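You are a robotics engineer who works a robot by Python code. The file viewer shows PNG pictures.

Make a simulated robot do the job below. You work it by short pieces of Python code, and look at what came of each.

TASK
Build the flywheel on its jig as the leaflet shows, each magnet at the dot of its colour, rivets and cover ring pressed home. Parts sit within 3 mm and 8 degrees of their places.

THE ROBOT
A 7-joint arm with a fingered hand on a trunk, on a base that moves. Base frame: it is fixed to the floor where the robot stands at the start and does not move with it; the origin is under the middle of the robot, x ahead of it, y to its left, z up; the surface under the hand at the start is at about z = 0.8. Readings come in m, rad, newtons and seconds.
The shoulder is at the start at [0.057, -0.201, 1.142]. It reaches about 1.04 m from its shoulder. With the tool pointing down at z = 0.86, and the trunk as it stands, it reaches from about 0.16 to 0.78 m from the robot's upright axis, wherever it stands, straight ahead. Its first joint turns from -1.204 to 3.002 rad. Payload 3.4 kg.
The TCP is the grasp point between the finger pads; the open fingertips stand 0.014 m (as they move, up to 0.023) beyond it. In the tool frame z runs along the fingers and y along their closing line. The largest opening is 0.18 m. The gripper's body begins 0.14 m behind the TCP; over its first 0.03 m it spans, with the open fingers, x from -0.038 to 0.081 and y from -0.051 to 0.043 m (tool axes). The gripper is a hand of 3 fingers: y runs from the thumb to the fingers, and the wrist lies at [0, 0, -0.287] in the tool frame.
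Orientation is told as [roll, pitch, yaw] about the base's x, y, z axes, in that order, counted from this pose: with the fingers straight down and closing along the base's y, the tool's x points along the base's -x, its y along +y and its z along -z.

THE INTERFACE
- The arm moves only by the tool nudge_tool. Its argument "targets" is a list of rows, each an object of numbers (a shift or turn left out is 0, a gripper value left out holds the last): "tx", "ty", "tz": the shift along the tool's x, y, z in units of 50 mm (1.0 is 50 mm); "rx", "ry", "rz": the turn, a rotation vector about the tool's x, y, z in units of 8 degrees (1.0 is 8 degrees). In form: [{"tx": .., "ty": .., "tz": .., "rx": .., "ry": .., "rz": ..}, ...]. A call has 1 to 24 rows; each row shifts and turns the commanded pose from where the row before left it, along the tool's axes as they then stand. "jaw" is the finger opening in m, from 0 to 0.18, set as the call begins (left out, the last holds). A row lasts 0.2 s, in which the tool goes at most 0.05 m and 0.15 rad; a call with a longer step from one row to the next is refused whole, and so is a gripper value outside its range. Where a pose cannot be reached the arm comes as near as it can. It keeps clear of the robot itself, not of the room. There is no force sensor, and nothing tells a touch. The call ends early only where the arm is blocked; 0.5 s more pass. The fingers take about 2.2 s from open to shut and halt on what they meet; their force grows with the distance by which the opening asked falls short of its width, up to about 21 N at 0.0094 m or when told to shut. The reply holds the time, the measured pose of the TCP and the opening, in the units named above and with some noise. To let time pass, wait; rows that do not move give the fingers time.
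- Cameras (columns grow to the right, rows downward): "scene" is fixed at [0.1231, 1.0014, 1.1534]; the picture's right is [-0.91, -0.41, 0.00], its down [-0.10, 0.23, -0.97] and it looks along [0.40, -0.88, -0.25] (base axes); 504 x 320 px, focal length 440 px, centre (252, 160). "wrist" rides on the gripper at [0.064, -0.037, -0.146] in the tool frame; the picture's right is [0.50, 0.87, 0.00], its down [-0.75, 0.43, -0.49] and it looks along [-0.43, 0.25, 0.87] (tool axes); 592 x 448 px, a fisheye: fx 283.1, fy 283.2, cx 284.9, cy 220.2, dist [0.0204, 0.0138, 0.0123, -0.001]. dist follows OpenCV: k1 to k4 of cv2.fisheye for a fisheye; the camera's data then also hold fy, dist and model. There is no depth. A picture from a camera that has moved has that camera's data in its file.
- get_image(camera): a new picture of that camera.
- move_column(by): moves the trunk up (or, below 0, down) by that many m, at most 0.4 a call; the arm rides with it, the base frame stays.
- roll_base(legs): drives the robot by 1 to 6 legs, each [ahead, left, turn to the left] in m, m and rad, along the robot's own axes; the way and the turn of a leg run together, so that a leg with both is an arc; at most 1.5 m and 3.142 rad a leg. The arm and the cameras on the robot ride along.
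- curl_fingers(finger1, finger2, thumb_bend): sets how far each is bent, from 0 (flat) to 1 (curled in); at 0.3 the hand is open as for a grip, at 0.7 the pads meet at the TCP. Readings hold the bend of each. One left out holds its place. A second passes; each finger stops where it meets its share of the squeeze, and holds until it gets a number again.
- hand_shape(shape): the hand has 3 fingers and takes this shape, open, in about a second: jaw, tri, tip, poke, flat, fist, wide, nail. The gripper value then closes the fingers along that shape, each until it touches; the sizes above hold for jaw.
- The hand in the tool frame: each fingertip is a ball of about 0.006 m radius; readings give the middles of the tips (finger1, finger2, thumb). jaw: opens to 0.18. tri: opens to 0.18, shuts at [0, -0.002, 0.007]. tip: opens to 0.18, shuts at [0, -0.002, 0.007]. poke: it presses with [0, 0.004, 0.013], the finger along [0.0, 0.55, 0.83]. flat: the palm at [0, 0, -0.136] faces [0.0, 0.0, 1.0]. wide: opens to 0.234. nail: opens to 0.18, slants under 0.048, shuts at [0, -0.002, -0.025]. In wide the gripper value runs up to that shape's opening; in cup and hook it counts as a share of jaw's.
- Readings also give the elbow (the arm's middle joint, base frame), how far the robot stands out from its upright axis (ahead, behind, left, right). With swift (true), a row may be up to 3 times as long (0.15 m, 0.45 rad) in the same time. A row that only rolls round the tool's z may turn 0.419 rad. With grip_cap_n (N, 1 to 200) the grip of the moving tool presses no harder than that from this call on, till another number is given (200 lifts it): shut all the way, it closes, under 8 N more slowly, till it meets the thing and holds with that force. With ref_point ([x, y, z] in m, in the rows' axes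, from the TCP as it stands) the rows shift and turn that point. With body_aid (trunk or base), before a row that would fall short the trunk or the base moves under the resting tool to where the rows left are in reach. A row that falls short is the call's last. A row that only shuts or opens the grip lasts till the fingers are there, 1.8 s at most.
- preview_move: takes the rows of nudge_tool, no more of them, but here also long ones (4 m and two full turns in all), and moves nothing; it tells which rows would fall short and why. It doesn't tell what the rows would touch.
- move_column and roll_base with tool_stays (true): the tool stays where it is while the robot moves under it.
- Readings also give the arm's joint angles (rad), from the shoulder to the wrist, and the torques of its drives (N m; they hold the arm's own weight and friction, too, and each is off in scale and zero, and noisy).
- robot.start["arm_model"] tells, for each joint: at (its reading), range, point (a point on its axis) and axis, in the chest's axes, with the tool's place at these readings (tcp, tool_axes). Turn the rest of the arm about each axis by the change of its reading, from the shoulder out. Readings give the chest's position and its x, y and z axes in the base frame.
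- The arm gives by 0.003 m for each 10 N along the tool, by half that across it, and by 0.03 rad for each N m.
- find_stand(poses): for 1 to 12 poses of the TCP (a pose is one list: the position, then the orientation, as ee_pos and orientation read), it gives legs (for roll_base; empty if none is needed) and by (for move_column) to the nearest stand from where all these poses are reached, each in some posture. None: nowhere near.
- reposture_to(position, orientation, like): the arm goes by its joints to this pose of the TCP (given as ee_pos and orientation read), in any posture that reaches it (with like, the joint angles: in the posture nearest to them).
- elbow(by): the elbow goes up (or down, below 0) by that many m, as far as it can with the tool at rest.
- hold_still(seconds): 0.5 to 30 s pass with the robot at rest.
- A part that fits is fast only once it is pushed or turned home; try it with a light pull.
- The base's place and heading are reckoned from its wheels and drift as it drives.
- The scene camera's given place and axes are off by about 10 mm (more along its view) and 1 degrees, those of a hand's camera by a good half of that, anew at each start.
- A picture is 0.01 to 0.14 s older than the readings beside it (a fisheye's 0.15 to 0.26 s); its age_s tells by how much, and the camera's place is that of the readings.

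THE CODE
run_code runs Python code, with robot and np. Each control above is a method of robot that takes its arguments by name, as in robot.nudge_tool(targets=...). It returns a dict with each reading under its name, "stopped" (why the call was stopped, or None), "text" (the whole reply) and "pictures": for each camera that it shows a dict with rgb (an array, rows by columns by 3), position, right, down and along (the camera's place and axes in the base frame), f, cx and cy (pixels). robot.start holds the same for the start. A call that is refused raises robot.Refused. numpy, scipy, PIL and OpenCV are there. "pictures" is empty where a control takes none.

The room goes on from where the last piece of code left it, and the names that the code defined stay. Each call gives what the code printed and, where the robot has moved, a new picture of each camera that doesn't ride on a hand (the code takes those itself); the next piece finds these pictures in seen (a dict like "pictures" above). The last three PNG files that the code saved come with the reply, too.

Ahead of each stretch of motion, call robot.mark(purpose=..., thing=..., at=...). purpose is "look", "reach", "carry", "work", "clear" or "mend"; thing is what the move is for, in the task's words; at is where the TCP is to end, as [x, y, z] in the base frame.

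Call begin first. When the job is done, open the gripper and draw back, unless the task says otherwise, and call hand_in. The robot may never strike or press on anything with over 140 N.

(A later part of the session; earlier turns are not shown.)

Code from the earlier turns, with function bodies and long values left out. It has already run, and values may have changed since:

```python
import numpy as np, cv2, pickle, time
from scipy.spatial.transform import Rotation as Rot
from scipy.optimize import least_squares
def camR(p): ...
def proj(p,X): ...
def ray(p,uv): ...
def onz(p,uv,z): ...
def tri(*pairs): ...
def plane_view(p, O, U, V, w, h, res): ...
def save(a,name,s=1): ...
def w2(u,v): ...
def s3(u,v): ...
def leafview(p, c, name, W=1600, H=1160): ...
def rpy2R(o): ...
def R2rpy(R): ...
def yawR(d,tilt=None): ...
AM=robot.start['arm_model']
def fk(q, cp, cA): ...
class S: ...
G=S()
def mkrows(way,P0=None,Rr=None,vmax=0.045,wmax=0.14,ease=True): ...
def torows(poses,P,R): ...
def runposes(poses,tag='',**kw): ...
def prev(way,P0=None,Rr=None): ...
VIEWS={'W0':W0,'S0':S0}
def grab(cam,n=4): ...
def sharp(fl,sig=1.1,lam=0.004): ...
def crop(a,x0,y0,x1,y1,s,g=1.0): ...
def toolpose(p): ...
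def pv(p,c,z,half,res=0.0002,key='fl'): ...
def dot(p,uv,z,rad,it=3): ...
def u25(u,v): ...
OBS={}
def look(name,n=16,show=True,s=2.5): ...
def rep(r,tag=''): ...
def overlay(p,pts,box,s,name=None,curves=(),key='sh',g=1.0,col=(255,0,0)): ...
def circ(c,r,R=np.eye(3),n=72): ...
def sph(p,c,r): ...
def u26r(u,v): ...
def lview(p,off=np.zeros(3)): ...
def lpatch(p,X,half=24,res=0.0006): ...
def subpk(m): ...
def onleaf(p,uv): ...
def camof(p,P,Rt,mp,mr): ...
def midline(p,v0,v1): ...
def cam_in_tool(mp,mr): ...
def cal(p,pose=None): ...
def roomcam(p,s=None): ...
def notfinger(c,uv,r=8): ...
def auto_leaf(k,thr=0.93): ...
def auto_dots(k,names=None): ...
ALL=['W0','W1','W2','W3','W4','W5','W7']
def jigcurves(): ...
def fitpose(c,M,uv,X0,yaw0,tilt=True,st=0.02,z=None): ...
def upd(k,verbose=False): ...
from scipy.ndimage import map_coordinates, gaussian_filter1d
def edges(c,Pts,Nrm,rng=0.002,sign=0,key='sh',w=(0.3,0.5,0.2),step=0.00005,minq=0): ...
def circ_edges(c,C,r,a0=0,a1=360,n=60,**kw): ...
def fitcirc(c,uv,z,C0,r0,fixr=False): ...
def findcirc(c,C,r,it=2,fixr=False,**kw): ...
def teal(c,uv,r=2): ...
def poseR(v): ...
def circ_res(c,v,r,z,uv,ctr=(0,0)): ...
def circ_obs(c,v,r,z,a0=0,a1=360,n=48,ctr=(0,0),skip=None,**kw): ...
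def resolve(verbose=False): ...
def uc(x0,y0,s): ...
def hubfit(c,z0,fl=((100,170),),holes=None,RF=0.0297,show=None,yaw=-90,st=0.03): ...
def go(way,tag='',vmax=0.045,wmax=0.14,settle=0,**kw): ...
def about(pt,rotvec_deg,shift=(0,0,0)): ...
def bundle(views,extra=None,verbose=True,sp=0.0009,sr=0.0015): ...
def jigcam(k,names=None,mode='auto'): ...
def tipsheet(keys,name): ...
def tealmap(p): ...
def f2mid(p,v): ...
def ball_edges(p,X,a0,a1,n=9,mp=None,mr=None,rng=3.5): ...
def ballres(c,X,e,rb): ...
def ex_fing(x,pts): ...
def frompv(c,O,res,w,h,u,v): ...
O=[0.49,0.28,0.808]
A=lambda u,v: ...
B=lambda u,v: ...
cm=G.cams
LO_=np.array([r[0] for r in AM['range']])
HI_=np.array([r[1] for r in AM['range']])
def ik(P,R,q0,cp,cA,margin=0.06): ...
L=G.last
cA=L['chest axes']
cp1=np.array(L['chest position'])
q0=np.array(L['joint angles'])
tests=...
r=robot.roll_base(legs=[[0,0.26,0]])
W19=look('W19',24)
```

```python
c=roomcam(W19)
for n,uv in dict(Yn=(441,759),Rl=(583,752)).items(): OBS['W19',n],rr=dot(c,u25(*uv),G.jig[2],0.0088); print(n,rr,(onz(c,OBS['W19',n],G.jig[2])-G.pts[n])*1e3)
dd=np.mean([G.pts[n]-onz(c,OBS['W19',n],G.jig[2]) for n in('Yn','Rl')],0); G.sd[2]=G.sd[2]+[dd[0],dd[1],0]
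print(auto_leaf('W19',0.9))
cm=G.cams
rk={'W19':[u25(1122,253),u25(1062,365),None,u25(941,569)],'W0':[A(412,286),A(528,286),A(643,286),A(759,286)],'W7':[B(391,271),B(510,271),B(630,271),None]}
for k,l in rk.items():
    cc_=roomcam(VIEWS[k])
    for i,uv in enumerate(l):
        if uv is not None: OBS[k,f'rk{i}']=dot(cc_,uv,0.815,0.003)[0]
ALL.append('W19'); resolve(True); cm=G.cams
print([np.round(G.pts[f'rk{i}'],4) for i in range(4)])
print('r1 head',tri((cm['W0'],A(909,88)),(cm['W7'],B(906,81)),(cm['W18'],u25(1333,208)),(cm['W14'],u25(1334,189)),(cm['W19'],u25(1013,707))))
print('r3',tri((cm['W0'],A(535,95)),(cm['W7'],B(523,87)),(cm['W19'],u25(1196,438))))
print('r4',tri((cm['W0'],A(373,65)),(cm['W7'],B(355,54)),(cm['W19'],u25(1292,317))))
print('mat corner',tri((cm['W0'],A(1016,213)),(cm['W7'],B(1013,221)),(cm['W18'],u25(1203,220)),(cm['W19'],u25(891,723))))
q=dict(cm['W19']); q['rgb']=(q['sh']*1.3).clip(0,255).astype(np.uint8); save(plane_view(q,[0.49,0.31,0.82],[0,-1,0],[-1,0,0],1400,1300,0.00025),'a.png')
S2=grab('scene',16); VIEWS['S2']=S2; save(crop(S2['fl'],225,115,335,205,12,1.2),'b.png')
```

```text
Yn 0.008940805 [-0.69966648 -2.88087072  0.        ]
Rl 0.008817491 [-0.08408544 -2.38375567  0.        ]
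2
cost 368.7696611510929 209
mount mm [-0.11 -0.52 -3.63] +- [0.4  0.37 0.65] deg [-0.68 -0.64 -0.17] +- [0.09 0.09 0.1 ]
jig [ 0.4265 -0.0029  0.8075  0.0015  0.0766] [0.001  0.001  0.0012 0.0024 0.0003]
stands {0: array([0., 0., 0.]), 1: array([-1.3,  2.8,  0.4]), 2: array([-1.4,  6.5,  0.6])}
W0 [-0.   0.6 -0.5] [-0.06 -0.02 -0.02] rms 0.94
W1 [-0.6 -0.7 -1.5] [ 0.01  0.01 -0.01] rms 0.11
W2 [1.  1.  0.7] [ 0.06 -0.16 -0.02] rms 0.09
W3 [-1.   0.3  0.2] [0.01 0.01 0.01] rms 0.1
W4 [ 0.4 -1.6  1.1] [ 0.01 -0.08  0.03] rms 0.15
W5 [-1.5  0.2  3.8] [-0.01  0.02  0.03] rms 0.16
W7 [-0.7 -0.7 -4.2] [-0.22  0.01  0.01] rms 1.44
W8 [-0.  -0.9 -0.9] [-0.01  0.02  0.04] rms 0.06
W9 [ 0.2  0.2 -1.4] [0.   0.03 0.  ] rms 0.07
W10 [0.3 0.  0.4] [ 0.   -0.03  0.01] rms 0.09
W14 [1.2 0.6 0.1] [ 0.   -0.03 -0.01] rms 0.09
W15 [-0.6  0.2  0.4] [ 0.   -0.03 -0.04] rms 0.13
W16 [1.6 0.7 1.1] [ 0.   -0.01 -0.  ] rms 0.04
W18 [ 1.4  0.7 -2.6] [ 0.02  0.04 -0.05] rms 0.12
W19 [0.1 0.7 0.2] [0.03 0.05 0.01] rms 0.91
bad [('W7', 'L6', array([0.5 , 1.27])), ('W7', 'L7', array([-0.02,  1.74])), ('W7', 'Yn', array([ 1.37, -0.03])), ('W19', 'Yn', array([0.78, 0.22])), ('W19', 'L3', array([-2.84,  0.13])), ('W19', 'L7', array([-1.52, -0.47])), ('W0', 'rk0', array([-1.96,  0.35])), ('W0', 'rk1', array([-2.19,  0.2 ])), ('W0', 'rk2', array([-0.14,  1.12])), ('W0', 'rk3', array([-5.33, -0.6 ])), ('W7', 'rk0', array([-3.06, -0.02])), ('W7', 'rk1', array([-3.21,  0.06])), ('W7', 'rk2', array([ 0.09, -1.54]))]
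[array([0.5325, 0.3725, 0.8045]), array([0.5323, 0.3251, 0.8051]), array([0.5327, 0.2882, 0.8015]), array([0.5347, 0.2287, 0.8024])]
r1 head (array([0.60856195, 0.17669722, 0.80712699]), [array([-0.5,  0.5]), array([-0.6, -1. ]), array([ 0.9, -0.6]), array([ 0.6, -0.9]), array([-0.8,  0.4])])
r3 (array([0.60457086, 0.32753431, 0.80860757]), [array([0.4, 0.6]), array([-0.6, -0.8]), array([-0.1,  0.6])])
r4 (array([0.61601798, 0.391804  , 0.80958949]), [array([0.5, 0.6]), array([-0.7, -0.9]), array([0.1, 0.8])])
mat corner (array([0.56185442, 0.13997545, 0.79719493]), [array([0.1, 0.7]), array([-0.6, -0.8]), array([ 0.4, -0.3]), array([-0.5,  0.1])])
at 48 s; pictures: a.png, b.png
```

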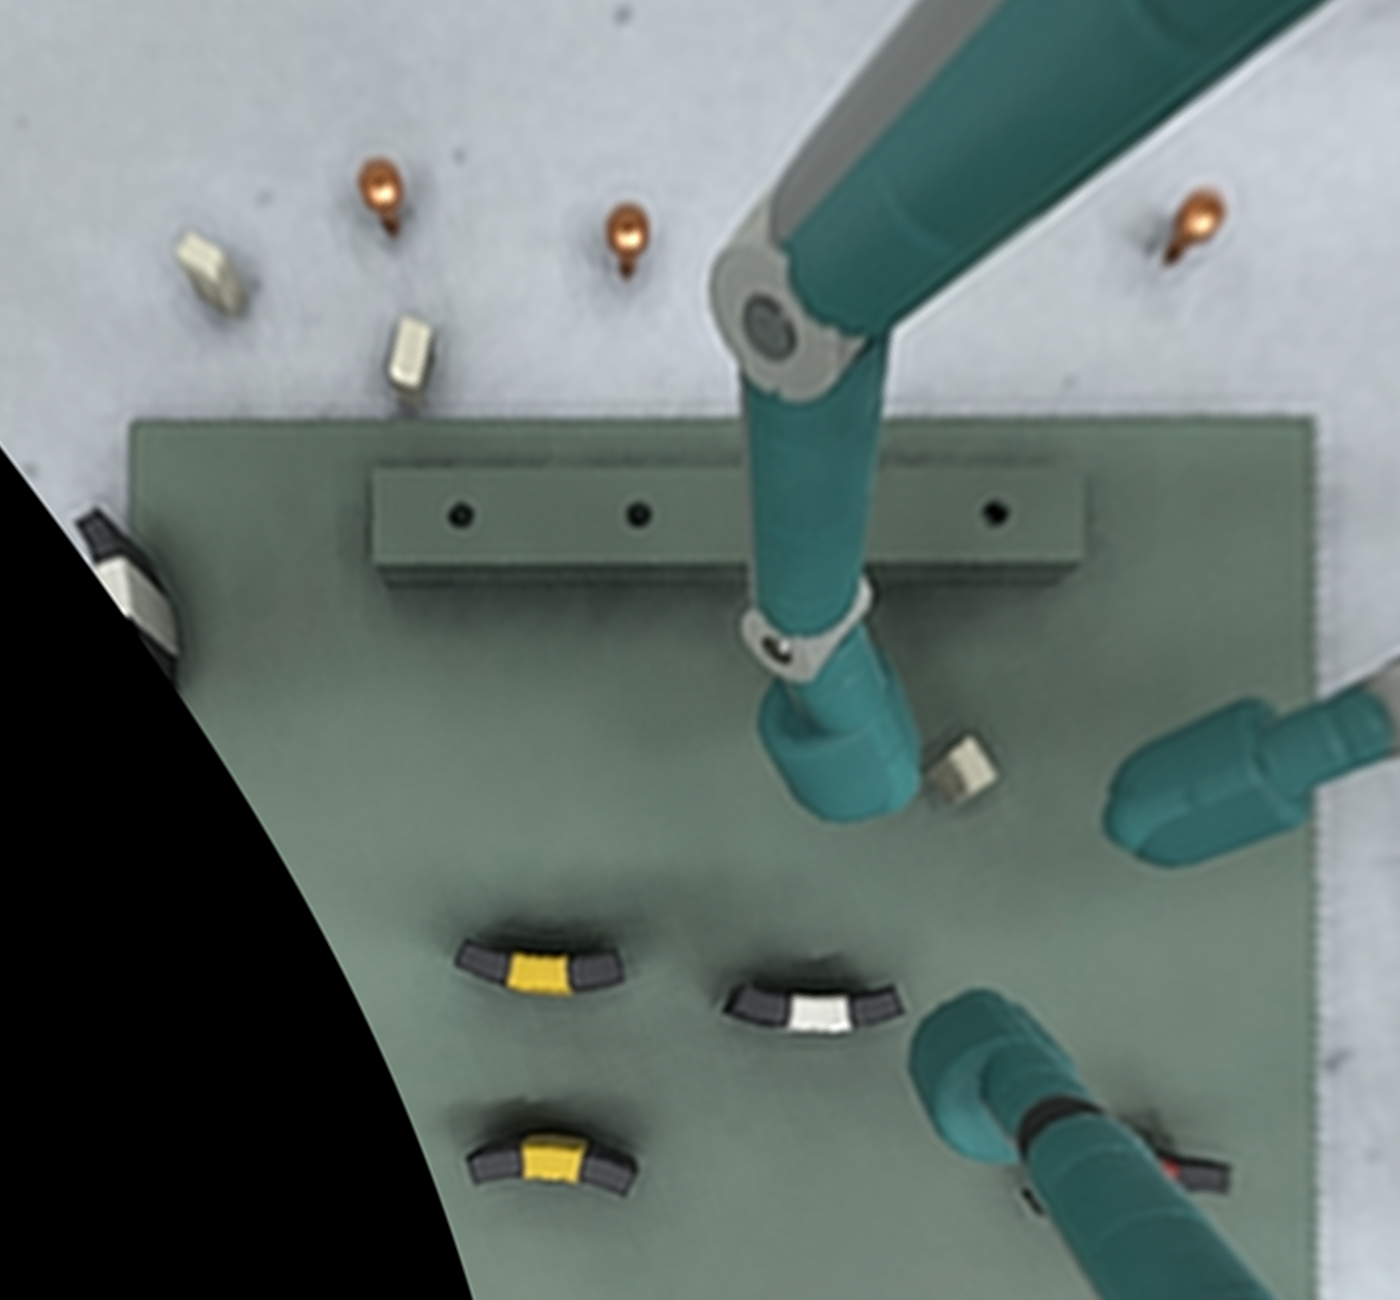

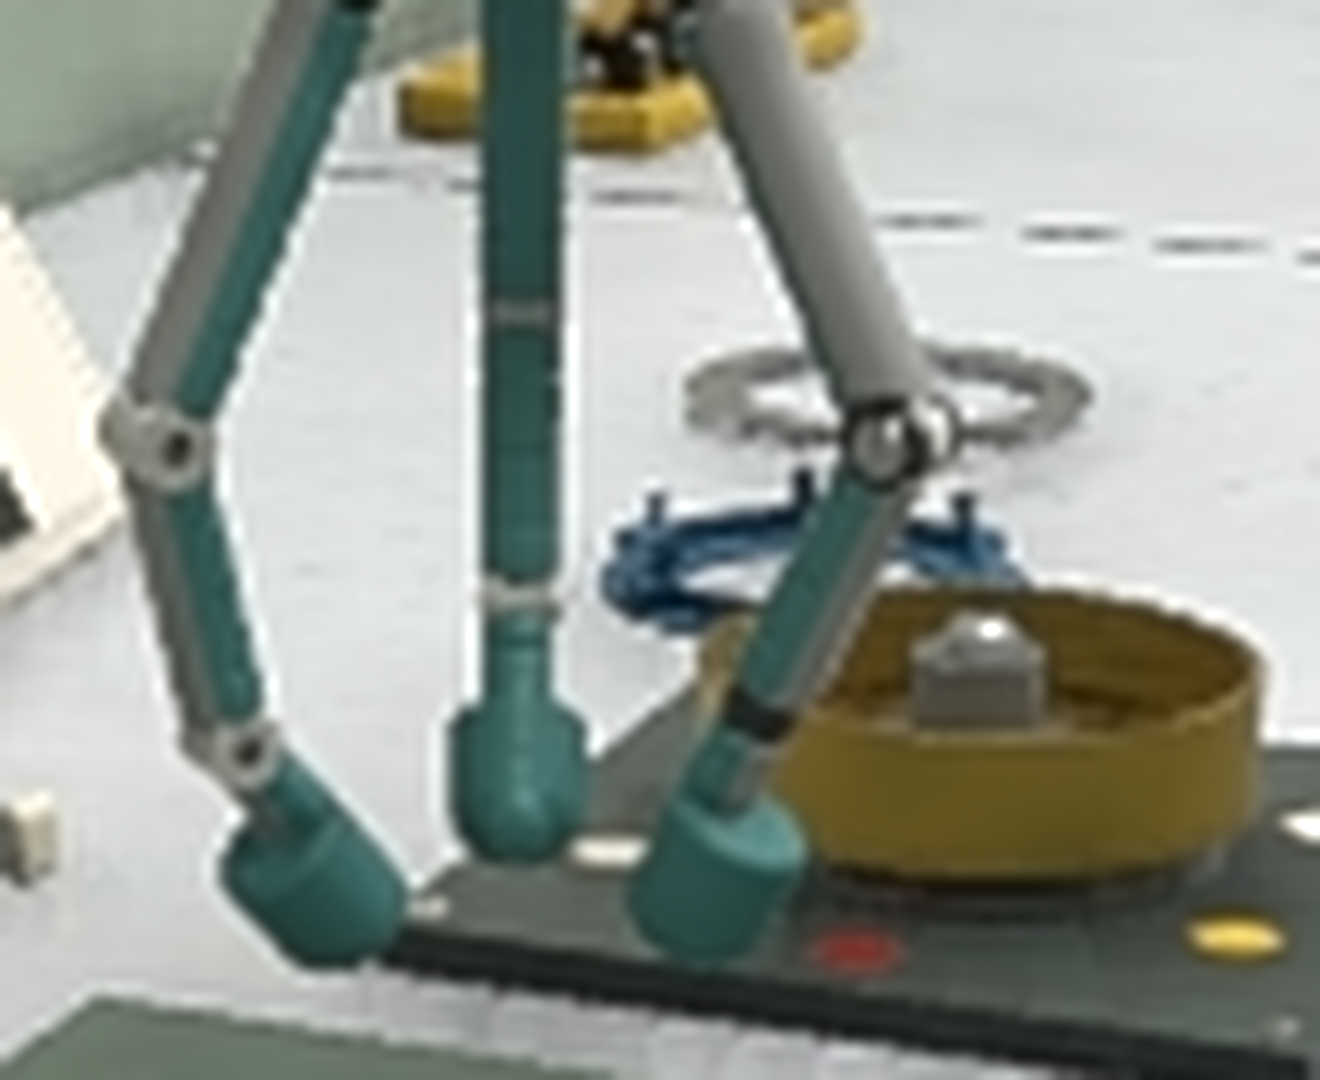

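```python
G.mp=np.array([-0.59,-0.79,-4.29])*1e-3; G.mr=np.radians([-0.61,-0.48,-0.14])
for i in range(4): print(i,tri(*[(roomcam(VIEWS[k]),OBS[k,f'rk{i}']) for k in('W0','W7','W19') if (k,f'rk{i}') in OBS]),[ (k,np.round(OBS[k,f'rk{i}']-rk[k][i],1)) for k in rk if rk[k][i] is not None])
```

```text
0 (array([0.52650534, 0.36898176, 0.81694979]), [array([0.5, 1. ]), array([-0.7, -1.5]), array([0. , 1.2])]) [('W19', array([-0.1, -0. ])), ('W0', array([ 0., -0.])), ('W7', array([ 0.1, -0.2]))]
1 (array([0.52695204, 0.32384411, 0.8162884 ]), [array([0.4, 1. ]), array([-0.7, -1.6]), array([-0.1,  1. ])]) [('W19', array([ 0. , -0.2])), ('W0', array([-0.,  0.])), ('W7', array([ 0. , -0.2]))]
2 (array([0.52297263, 0.26980178, 0.82432373]), [array([0.3, 0. ]), array([-0.4,  0.1])]) [('W0', array([-0. ,  0.1])), ('W7', array([ 0.3, -0.4]))]
3 (array([0.5271448 , 0.23273424, 0.81414976]), [array([-0.1,  0.5]), array([-0.9, -0.3])]) [('W19', array([0.2, 0.1])), ('W0', array([0.1, 0.2]))]
at 48 s; pictures: none, as the robot has not moved
```

```python
for i in range(4): OBS.pop(('W7',f'rk{i}'),None); G.pts.pop(f'rk{i}',None)
OBS.pop(('W0','rk2'))
for i in(0,1,3): G.pts[f'rk{i}']=tri(*[(roomcam(VIEWS[k]),OBS[k,f'rk{i}']) for k in('W0','W19')])[0]
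t0=time.time(); resolve(True); cm=G.cams; print(time.time()-t0)
print([np.round(G.pts[f'rk{i}'],4) for i in(0,1,3)])
print('r1 head',tri((cm['W0'],A(909,88)),(cm['W18'],u25(1333,208)),(cm['W14'],u25(1334,189)),(cm['W19'],u25(1013,707))))
print('r3',tri((cm['W0'],A(535,95)),(cm['W19'],u25(1196,438))))
print('r4',tri((cm['W0'],A(373,65)),(cm['W19'],u25(1292,317))))
```

```text
cost 44.599657132468046 204
mount mm [-0.71 -0.69 -4.34] +- [0.37 0.35 0.62] deg [-0.57 -0.49 -0.14] +- [0.08 0.09 0.09]
jig [ 0.4258 -0.003   0.8091  0.0019  0.0764] [0.0009 0.0009 0.0011 0.0023 0.0003]
stands {0: array([0., 0., 0.]), 1: array([-2.1,  2.8,  0.5]), 2: array([-1.7,  2.3,  0.4])}
W0 [ 0.  -0.   0.3] [-0.    0.    0.05] rms 0.04
W1 [-0.7 -0.8 -1.2] [ 0.02  0.01 -0.05] rms 0.03
W2 [0.6 0.9 0.5] [ 0.04 -0.27 -0.05] rms 0.06
W3 [-0.4  0.2  0. ] [ 0.03 -0.03 -0.  ] rms 0.09
W4 [ 0.9 -1.4  1.1] [-0.04 -0.12  0.01] rms 0.13
W5 [-1.1  0.5  4.1] [-0.06  0.08  0.01] rms 0.13
W7 [-0.5 -0.5 -0.2] [-0.17  0.1   0.02] rms 0.15
W8 [ 0.2 -1.  -0.2] [0.01 0.   0.07] rms 0.02
W9 [ 0.4  0.2 -0.7] [0.02 0.02 0.02] rms 0.02
W10 [ 0.5 -0.2  0.7] [ 0.03 -0.16  0.03] rms 0.06
W14 [1.3 0.4 0.3] [-0.02 -0.01 -0.  ] rms 0.03
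W15 [-0.6 -0.   0.3] [-0.   -0.05 -0.03] rms 0.04
W16 [1.8 0.5 1.4] [0.03 0.05 0.01] rms 0.03
W18 [ 1.6  0.4 -2.1] [ 0.06  0.15 -0.06] rms 0.06
W19 [ 0.  -0.  -1.6] [ 0.07  0.06 -0.  ] rms 0.05
7.04718542098999
[array([0.5247, 0.3655, 0.817 ]), array([0.5251, 0.3206, 0.8166]), array([0.5254, 0.2305, 0.8166])]
r1 head (array([0.60603834, 0.17513532, 0.80973158]), [array([-0.1, -0. ]), array([-0.1, -0.1]), array([-0.2, -0.3]), array([0.2, 0.3])])
r3 (array([0.60253905, 0.32355705, 0.81016299]), [array([ 0. , -0.2]), array([0.4, 0.1])])
r4 (array([0.61432012, 0.38757871, 0.81050029]), [array([-0. , -0.2]), array([0.4, 0.1])])
at 48 s; pictures: none, as the robot has not moved
```

```python
def r2c(X):
    """room point -> commanded-frame point at the present stand"""
    s=G.sd[G.stand]; Rz=Rot.from_rotvec([0,0,s[2]]).as_matrix(); c0=np.array([0.42,0,0])
    return Rz.T@(np.asarray(X,float)-c0-[s[0],s[1],0])+c0-G.off
G.off=np.array([-0.0005,0.0008,0.0])   # camera-read tool minus command
CD=np.array([0.866,-0.5,0]); PINCH=CD*0.0061+[0,0,0.007]
RIV={'r1':np.array([0.6060,0.1751,0.810]),'r3':np.array([0.6025,0.3236,0.810]),'r4':np.array([0.6143,0.3876,0.810]),'r2':np.array([0.5525,0.2775,0.813])}
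Rr=yawR(-75); T=r2c(RIV['r1'])-Rr@PINCH
robot.mark(purpose='reach',thing='rivet',at=T.tolist())
r=go([(T+[-0.012,0.005,0.036],yawR(-77),0.035),(T+[0,0,0.022],Rr,0.011)],'over r1',jaw=0.071,grip_cap_n=6)
r=robot.curl_fingers(finger1=0.645,thumb_bend=0.645); rep(r,'curl')
W20=look('W20',20)
```

```text
over r1 t=50.7 pos=[0.6145 0.1696 0.8399] err_mm=[2.  2.  0.9] rpy=[ -0.1  -0.2 -74.7] rerr=[-0.25  0.05  0.34] w=0.0704 stop=None
   q [1.845, 0.661, -1.836, 1.484, 1.695, -1.414, 0.532] tips [[0.0359, 0.0209, 0.0074], [-0.0354, 0.021, 0.0069], [-0.0003, -0.0405, 0.0084]] bend [0.54, 0.54, 0.55]
curl t=52.0 pos=[0.6144 0.1698 0.8399] err_mm=[1.9 2.2 0.9] rpy=[ -0.1  -0.2 -74.7] rerr=[-0.25  0.05  0.34] w=0.0294 stop=None
   q [1.845, 0.66, -1.836, 1.484, 1.695, -1.414, 0.532] tips [[0.0229, 0.0128, 0.0084], [-0.0354, 0.021, 0.0069], [-0.0003, -0.0243, 0.0083]] bend [0.61, 0.54, 0.62]
W20 cam-tool [0.6158 0.17   0.8401] minus cmd [3.28 2.41 1.1 ] [-0.28 -0.05  0.31]
at 52 s; pictures: scene, W20.png
```

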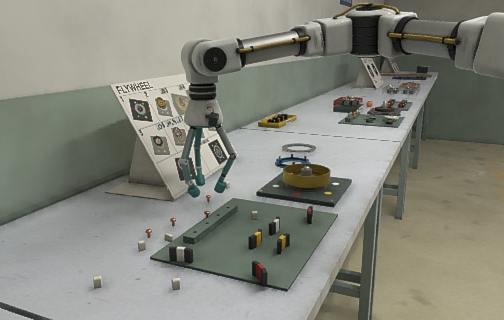

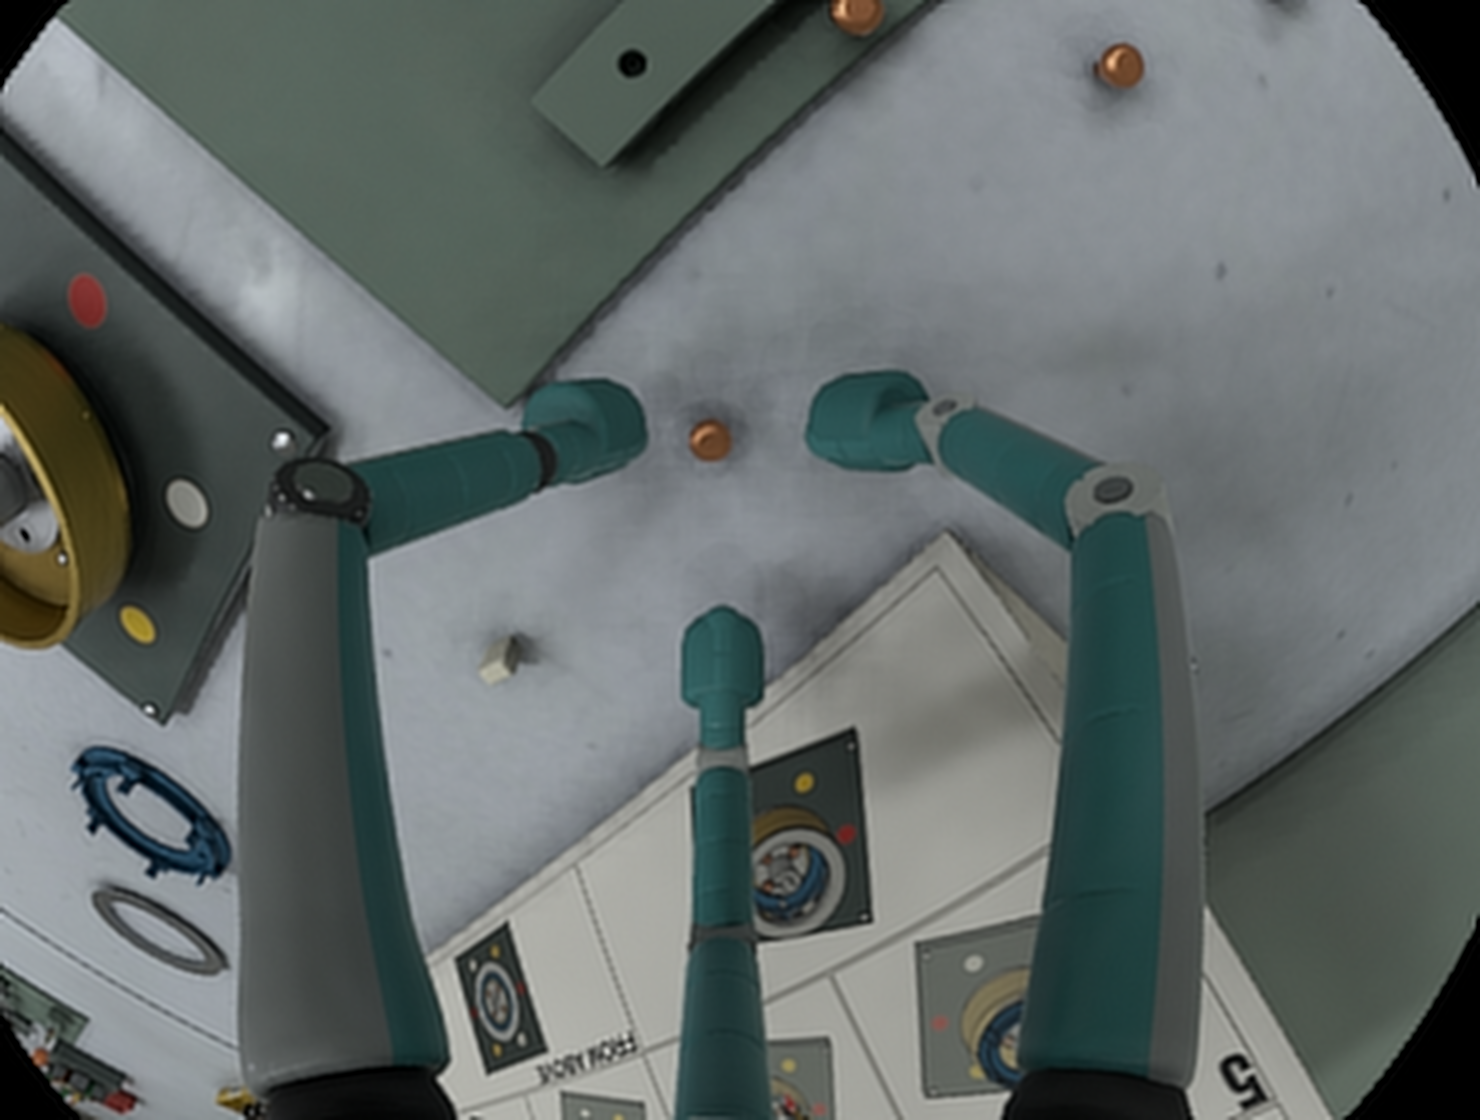

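```python
def copper_head(p,uv,rpx=8.5):
    """centre and radius (px) of a copper head by its outline"""
    a=p['fl']; m=(a[...,0]-a[...,2])/(a.sum(-1)/3+10); c=np.array(uv,float)
    for it in range(3):
        pts=[]
        for t in np.radians(np.arange(0,360,10)):
            d=np.array([np.cos(t),np.sin(t)]); s=np.arange(rpx-3.5,rpx+3.5,0.1); q=c+s[:,None]*d
            v=np.stack([map_coordinates(a[...,k],[q[:,1],q[:,0]],order=3) for k in range(3)],1)
            g=-np.gradient(gaussian_filter1d(v[:,0]-v[:,2],4)); i=np.argmax(g)
            if 2<i<len(s)-3: pts.append(q[i])
        pts=np.array(pts)
        s=least_squares(lambda v:np.hypot((pts[:,0]-v[0]),(pts[:,1]-v[1])/v[3])-v[2],[c[0],c[1],rpx,1],loss='soft_l1',f_scale=0.2); c=s.x[:2]; rpx=s.x[2]
    return c,rpx,s.x[3],pts
def balls(p,which=(0,2),rho0=None,rb=0.00635):
    T=np.array(p['read']['fingertips']); c=camof(p,np.zeros(3),np.eye(3),G.mp,G.mr); out={}
    for i in which:
        ang=np.radians((30,150,270)[i]); u=np.array([np.cos(ang),np.sin(ang),0]); rho=np.hypot(*T[i,:2]) if rho0 is None else rho0
        arc=((185,240),(55,125),(-60,-5))[i]
        for it in range(2):
            e=ball_edges(p,u*rho+[0,0,0.007],*arc)
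            if len(e)<2: break
            rho=least_squares(lambda x:ballres(c,u*x[0]+[0,0,0.007],e,rb)/0.0003,[rho],loss='soft_l1',x_scale=0.001).x[0]
        out[i]=u*rho+[0,0,0.007]
    return out
Wx=grab('wrist',3); print(np.abs(Wx['fl']-W20['fl']).mean(), Wx['age_s'])
G.off=np.array([0.0028,0.0022,0.001])
for n,uv in dict(Rl=(88,301),Wf=(187,503),Yf=(139,624)).items(): OBS['W20',n]=dot(roomcam(W20),u25(*uv),G.jig[2],0.0088)[0]
OBS['W20','rk3']=dot(roomcam(W20),u25(632,63),0.8166,0.003)[0]
for k,n,uv,rp in (('W20','r1',u25(710,440),8),('W20','r3',u25(1121,66),9),('W19','r1',u25(1013,707),4.8),('W19','r3',u25(1196,438),5.8),('W19','r4',u25(1292,317),5.5),('W18','r1',u25(1333,208),5.4)):
    q=copper_head(VIEWS[k],uv,rp); OBS[k,n]=q[0]; print(k,n,q[:3]); G.pts[n]=RIV[n]
print(auto_leaf('W20')); ALL.append('W20'); resolve(True); c=G.cams['W20']
print({n:np.round(G.pts[n],4) for n in('r1','r3')}, 'head radius',copper_head(W20,u25(710,440),8)[1]/283.1*np.linalg.norm(G.pts['r1']-c['position']))
ct=camof(W20,np.zeros(3),np.eye(3),G.mp,G.mr); toT=lambda c,X:ct['position']+camR(ct)@camR(c).T@(X-c['position'])
print('rivet in tool',toT(c,G.pts['r1'])*1e3,{i:np.round(b*1e3,1) for i,b in balls(W20).items()})
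save(crop(W20['sh'],200,135,380,215,8.5,1.6),'a.png')
```

```text
2.3915632 0.231
W20 r1 (array([283.88953725, 176.08340661]), np.float64(8.17608185821453), np.float64(0.970891293027399))
W20 r3 (array([448.56109555,  26.04681423]), np.float64(8.228875409277371), np.float64(1.0408364343382732))
W19 r1 (array([405.16536517, 283.18536498]), np.float64(4.00255759067703), np.float64(0.9393883775452566))
W19 r3 (array([478.49259044, 175.423957  ]), np.float64(4.693634076306933), np.float64(1.039511754417398))
W19 r4 (array([516.89155144, 126.79515847]), np.float64(4.586795534961814), np.float64(1.1003338677564378))
W18 r1 (array([533.15827843,  83.2035357 ]), np.float64(4.688429228581046), np.float64(1.1378417410432773))
1
cost 50.792305382874346 218
mount mm [-0.66 -0.72 -4.35] +- [0.35 0.33 0.61] deg [-0.58 -0.48 -0.12] +- [0.07 0.08 0.09]
jig [ 0.4258 -0.0027  0.809   0.0016  0.0765] [0.0009 0.0009 0.001  0.0023 0.0002]
stands {0: array([0., 0., 0.]), 1: array([-2.2,  2.9,  0.6]), 2: array([-2.8,  3.8,  0.3])}
W0 [ 0.  -0.   0.7] [-0.   -0.01  0.05] rms 0.04
W1 [-0.5 -0.7 -0.9] [ 0.03  0.01 -0.06] rms 0.04
W2 [0.5 0.9 0.7] [ 0.05 -0.26 -0.04] rms 0.06
W3 [-0.5  0.   0.2] [ 0.03 -0.03 -0.  ] rms 0.09
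W4 [ 0.8 -1.6  1.2] [-0.04 -0.13  0.02] rms 0.13
W5 [-1.3  0.4  4.1] [-0.06  0.08  0.01] rms 0.13
W7 [-0.4 -0.4 -0. ] [-0.17  0.1   0.02] rms 0.15
W8 [ 0.2 -1.  -0.1] [0.01 0.01 0.07] rms 0.02
W9 [ 0.5  0.2 -0.6] [0.03 0.02 0.02] rms 0.03
W10 [ 0.5 -0.2  0.9] [ 0.03 -0.15  0.03] rms 0.06
W14 [1.4 0.5 0.4] [-0.01 -0.   -0.01] rms 0.03
W15 [-0.5  0.1  0.5] [ 0.   -0.04 -0.03] rms 0.04
W16 [1.8 0.6 1.6] [0.03 0.06 0.  ] rms 0.03
W18 [ 1.6  0.5 -2. ] [ 0.09  0.15 -0.05] rms 0.07
W19 [ 1.  -0.8 -1.2] [0.13 0.05 0.02] rms 0.07
W20 [-1.   0.8 -1.7] [-0.04 -0.04 -0.03] rms 0.07
{'r1': array([0.6065, 0.1754, 0.8102]), 'r3': array([0.603 , 0.3241, 0.8107])} head radius 0.005530435410993984
rivet in tool [ 2.31412663 -5.15975382 28.21222959] {0: array([22.7, 13.1,  7. ]), 2: array([ -0. , -24.3,   7. ])}
at 52 s; pictures: a.png
```

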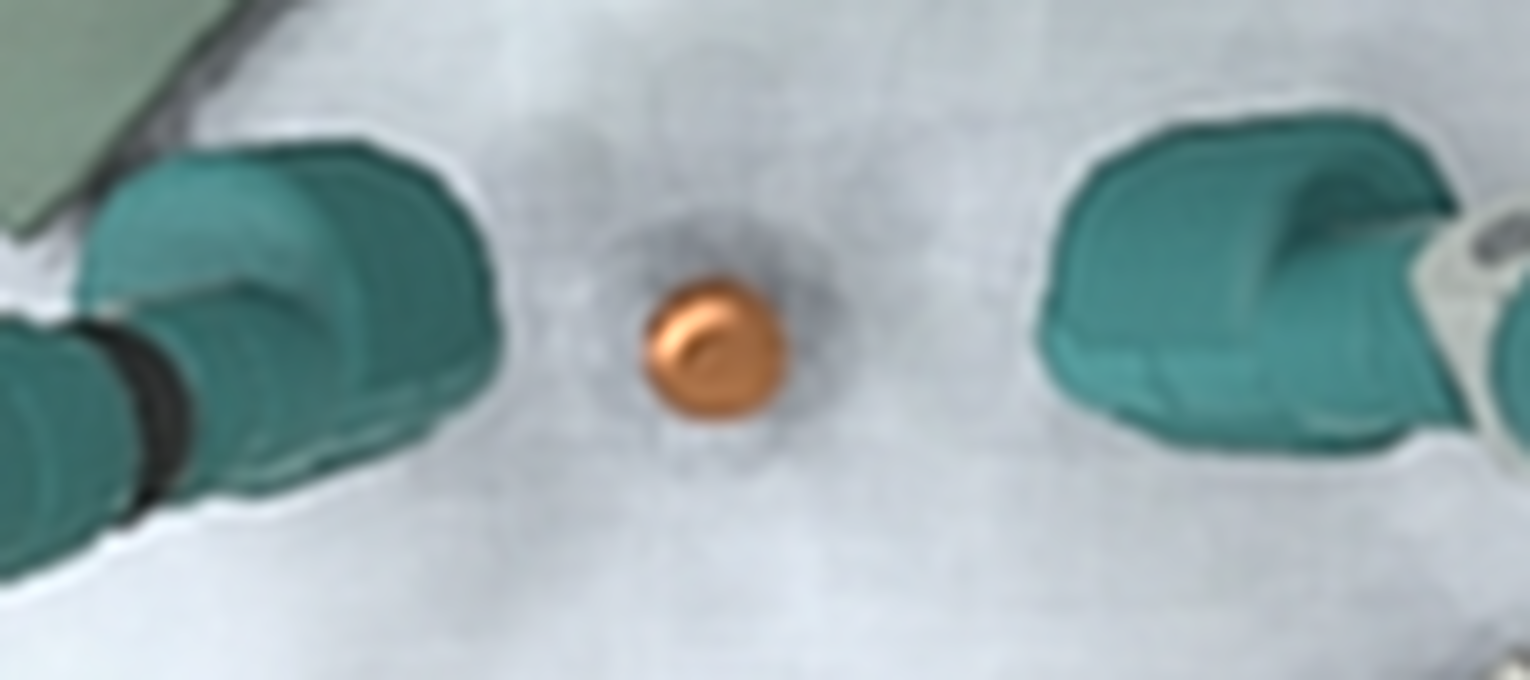

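```python
PINCH=CD*0.0063+[0,0,0.007]
d=G.R@(toT(c,G.pts['r1'])-PINCH)
T=G.P+d
r=go([(T+[0,0,0.014],None),(T+[0,0,0.003],None,0.006),(T,None)],'down',settle=2)
W21=look('W21',16,False)
def rivet_in_tool(p,k,z=None,uv0=None):
    ct=camof(p,np.zeros(3),np.eye(3),G.mp,G.mr)
    uv,rp,asp,_=copper_head(p,proj(ct,PINCH) if uv0 is None else uv0,9.0)
    d=ray(ct,uv); out={}
    out['size']=ct['position']+d*(0.00553*283.1/rp)
    if z is not None:
        c=G.cams[k]; out['z']=ct['position']+camR(ct)@camR(c).T@(onz(c,uv,z)-c['position'])
    out['at7']=ct['position']+d*(0.007-ct['position'][2])/d[2]
    print('uv',np.round(uv,2),round(rp,2),round(asp,3),{k:np.round(v*1e3,2) for k,v in out.items()},'balls',{i:np.round(b*1e3,1) for i,b in balls(p).items()})
    return out
for n in('Rl','Wf','Yf'): OBS['W21',n]=dot(roomcam(W21),proj(roomcam(W21),G.pts[n]),G.jig[2],0.0088)[0]
OBS['W21','rk3']=dot(roomcam(W21),proj(roomcam(W21),G.pts['rk3']),0.8166,0.003)[0]
c=jigcam('W21',['Rl'])
o=rivet_in_tool(W21,'W21',G.pts['r1'][2])
save(crop(W21['sh'],200,140,380,230,8.5,1.6),'a.png')
```

```text
down t=53.4 pos=[0.6135 0.1657 0.8189] err_mm=[2.1 1.6 1.1] rpy=[  0.   -0.5 -74.8] rerr=[-0.44 -0.12  0.23] w=0.0193 stop=None
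   q [1.812, 0.665, -1.841, 1.482, 1.67, -1.388, 0.531] tips [[0.0171, 0.0102, 0.0087], [-0.0354, 0.021, 0.0069], [0.0003, -0.0201, 0.0076]] bend [0.64, 0.54, 0.64]
W21 cam-tool [0.6128 0.1667 0.8175] minus cmd [ 1.42  2.68 -0.28] [-0.42 -0.03  0.17]
W21 ['Rl', 'Wf', 'Yf', 'rk3', 'L6', 'L7'] d [ 1.4 -0.1 -0.3] [ 0.14 -0.06  0.09] res 0.33 tool-cmd [-0.   6.4 -0.6]
uv [288.98 185.54] 9.14 0.984 {'size': array([ 5.75, -3.33,  7.18]), 'z': array([ 5.85, -3.38,  6.92]), 'at7': array([ 5.82, -3.37,  7.  ])} balls {0: array([17.6, 10.2,  7. ]), 2: array([ -0., -20.,   7.])}
at 53 s; pictures: scene, a.png
```

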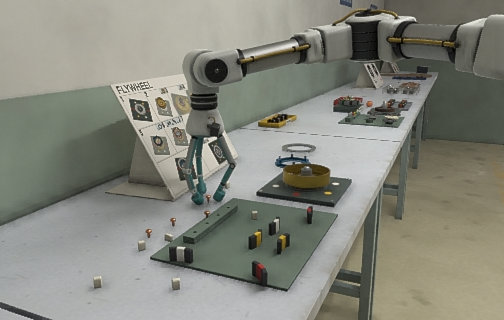

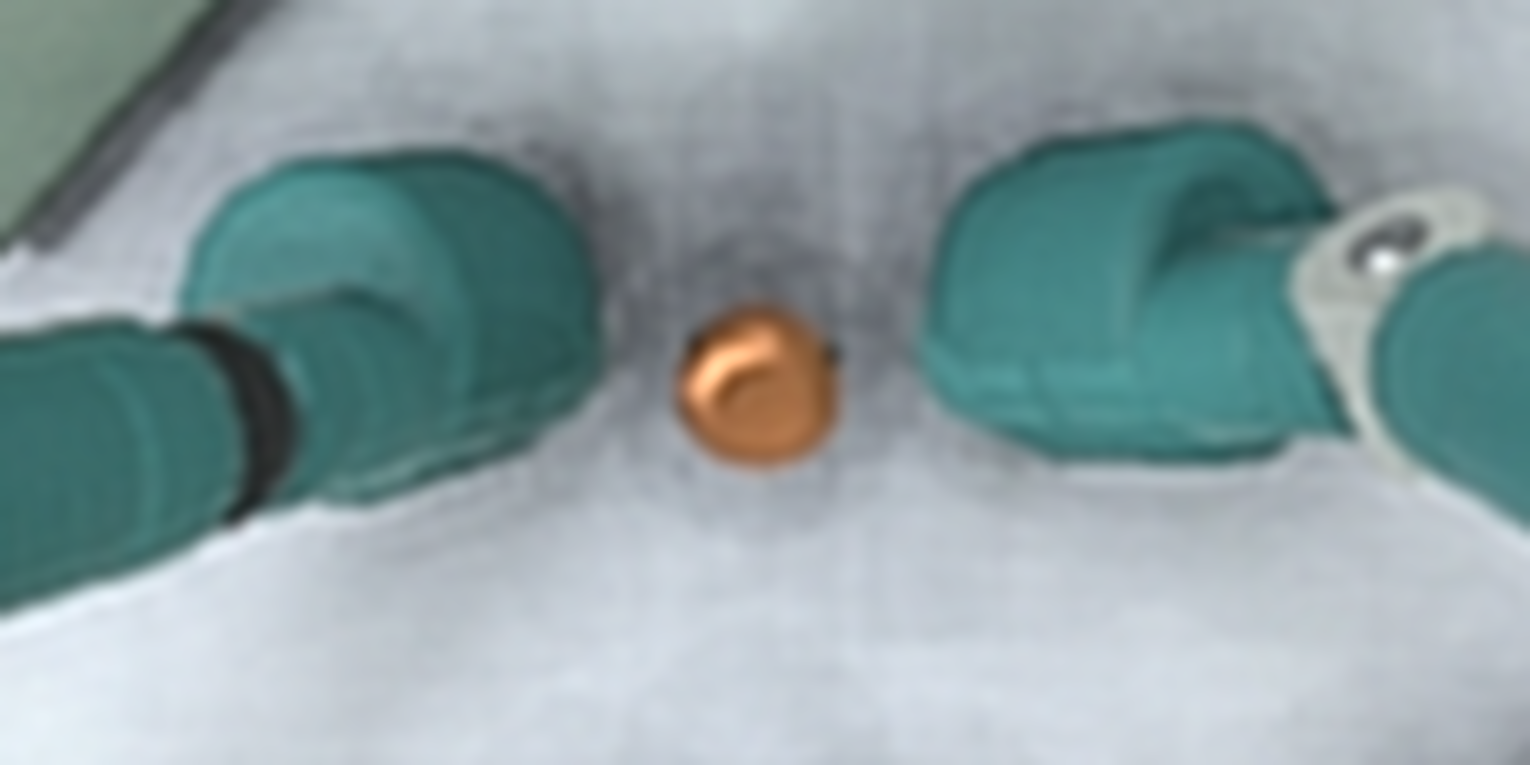

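```python
r=robot.curl_fingers(finger1=0.669,thumb_bend=0.669); rep(r,'curl')
W22=look('W22',12,False)
o=rivet_in_tool(W22,'W22')
save(crop(W22['sh'],230,150,350,220,12,1.6),'a.png')
```

```text
curl t=54.3 pos=[0.6135 0.1658 0.819 ] err_mm=[2.1 1.7 1.2] rpy=[ -0.1  -0.3 -74.7] rerr=[-0.29 -0.02  0.29] w=0.0121 stop=None
   q [1.812, 0.665, -1.841, 1.482, 1.67, -1.386, 0.531] tips [[0.0133, 0.0078, 0.0073], [-0.0354, 0.021, 0.0069], [0.0005, -0.0154, 0.0071]] bend [0.66, 0.54, 0.66]
W22 cam-tool [0.6129 0.167  0.8177] minus cmd [ 1.45  2.94 -0.09] [-0.4  -0.04  0.17]
uv [288.49 185.49] 9.22 1.007 {'size': array([ 6.1 , -3.87,  5.89]), 'at7': array([ 5.7 , -3.63,  7.  ])} balls {0: array([13.8,  7.9,  7. ]), 2: array([ -0. , -16.2,   7. ])}
at 54 s; pictures: scene, a.png
```

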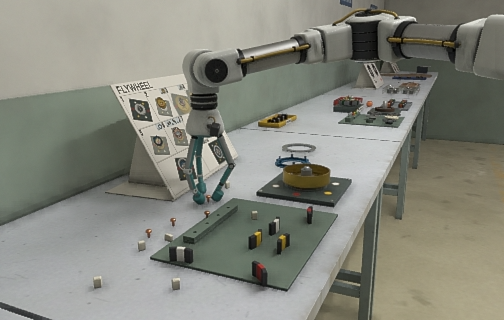

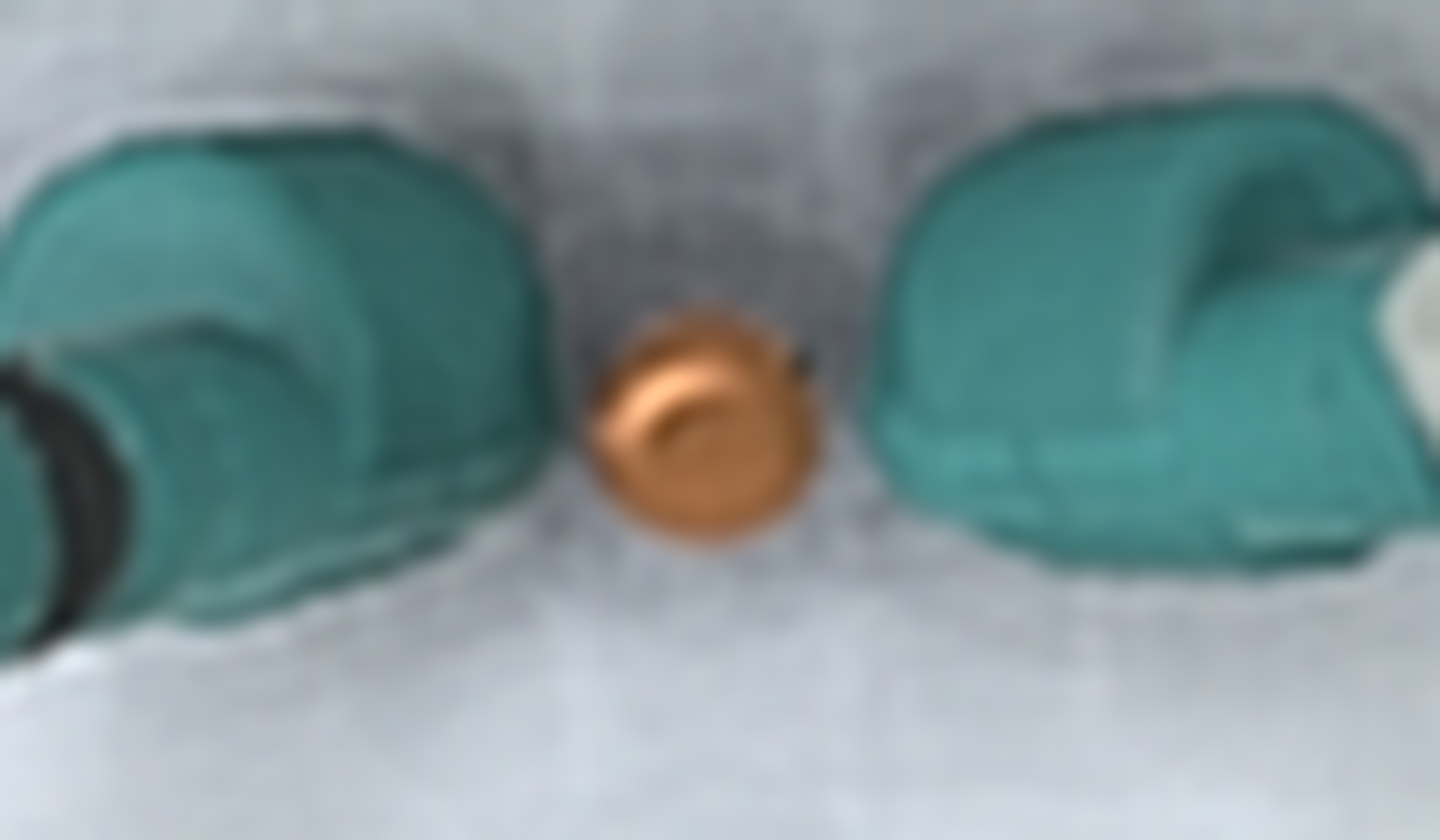

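```python
r=robot.curl_fingers(finger1=0.688,thumb_bend=0.688); rep(r,'pinch')
W23=look('W23',12,False)
o=rivet_in_tool(W23,'W23')
save(crop(W23['sh'],230,150,350,220,12,1.6),'a.png')
```

```text
pinch t=55.5 pos=[0.6135 0.1658 0.819 ] err_mm=[2.1 1.7 1.2] rpy=[ -0.1  -0.3 -74.7] rerr=[-0.29 -0.02  0.29] w=0.0035 stop=None
   q [1.812, 0.665, -1.841, 1.482, 1.67, -1.386, 0.531] tips [[0.0103, 0.0059, 0.0081], [-0.0354, 0.021, 0.0069], [-0.0008, -0.01, 0.0067]] bend [0.68, 0.54, 0.68]
W23 cam-tool [0.6129 0.167  0.8176] minus cmd [ 1.45  2.93 -0.19] [-0.4  -0.04  0.17]
uv [290.31 188.35] 8.94 1.058 {'size': array([ 3.44, -1.01, 10.16]), 'at7': array([ 4.62, -1.74,  7.  ])} balls {0: array([11.5,  6.6,  7. ]), 2: array([ -0. , -11.9,   7. ])}
at 56 s; pictures: scene, a.png
```

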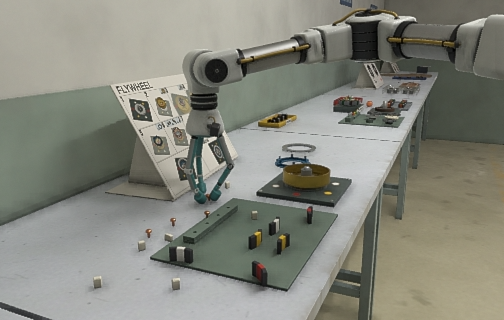

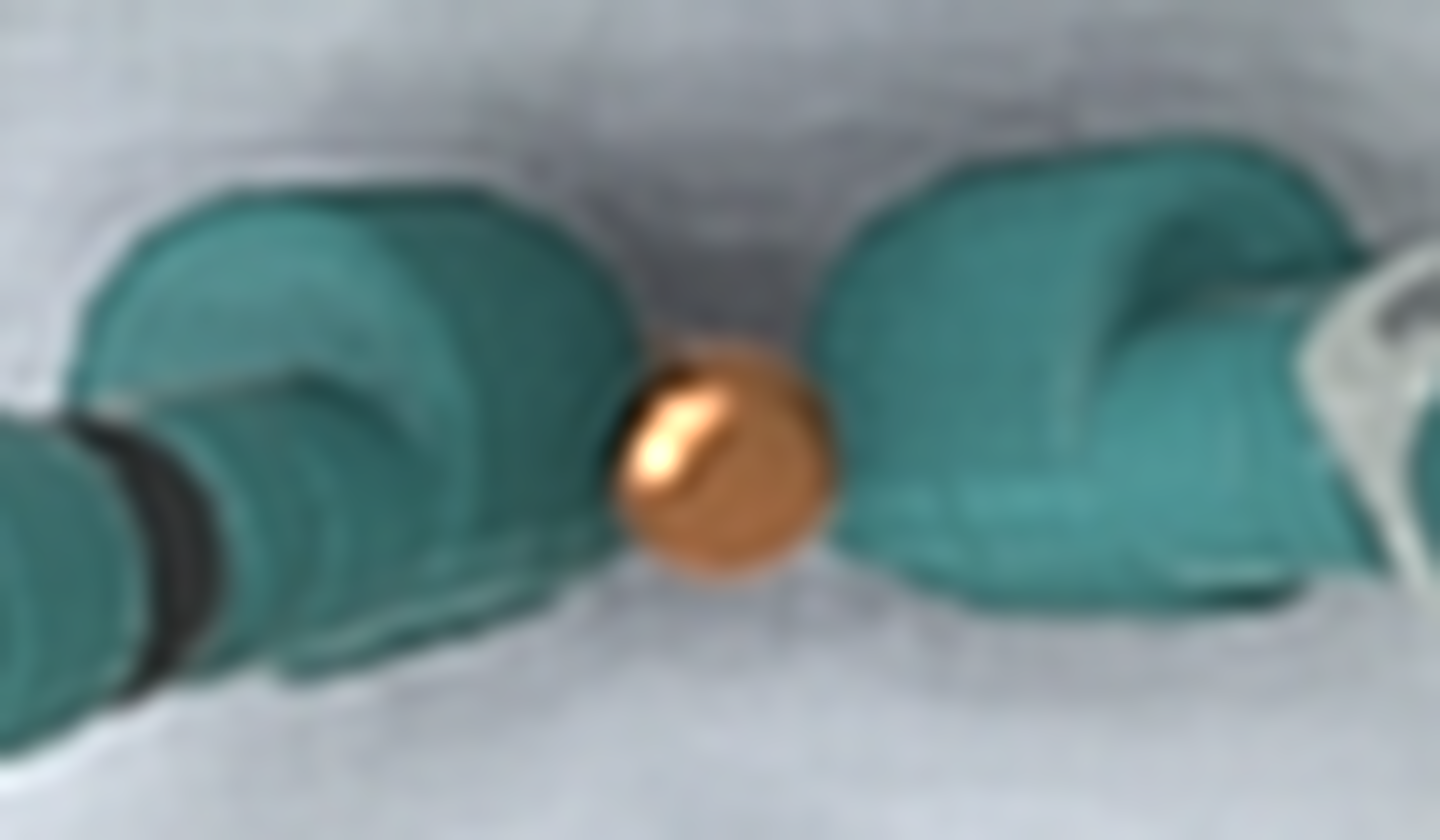

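```python
robot.mark(purpose='carry',thing='rivet',at=[0.415,0.008,0.85])
r=go([(G.P+[0,0,0.008],None,0.004),(G.P+[0,0,0.06],None,0.014)],'lift',settle=3)
W24=look('W24',30,False)
o=rivet_in_tool(W24,'W24',uv0=[290.3,188.3])
W24['sh']=sharp(W24['fl'],1.15,0.003)
save(np.hstack([crop(W22['sh'],268,162,312,206,12,1.6),crop(W23['sh'],268,162,312,206,12,1.6),crop(W24['sh'],268,162,312,206,12,1.6)]),'a.png')
S3=grab('scene',24); VIEWS['S3']=S3; save(crop(S3['fl'],180,140,240,195,20,1.2),'b.png')
```

```text
lift t=57.7 pos=[0.6138 0.1658 0.8789] err_mm=[2.4 1.7 1.1] rpy=[  0.1  -0.5 -74.8] rerr=[-0.41 -0.23  0.23] w=0.0037 stop=None
   q [1.897, 0.67, -1.81, 1.487, 1.728, -1.477, 0.524] tips [[0.0092, 0.0052, 0.0071], [-0.0354, 0.021, 0.0069], [-0.0001, -0.0106, 0.0073]] bend [0.68, 0.54, 0.68]
W24 cam-tool [0.6126 0.1674 0.877 ] minus cmd [ 1.18  3.32 -0.74] [-0.31 -0.07  0.34]
uv [288.82 187.73] 9.11 0.97 {'size': array([ 4.42, -2.66,  7.27]), 'at7': array([ 4.52, -2.72,  7.  ])} balls {0: array([10.3,  5.9,  7. ]), 2: array([ -0. , -11.6,   7. ])}
at 58 s; pictures: scene, a.png, b.png
```

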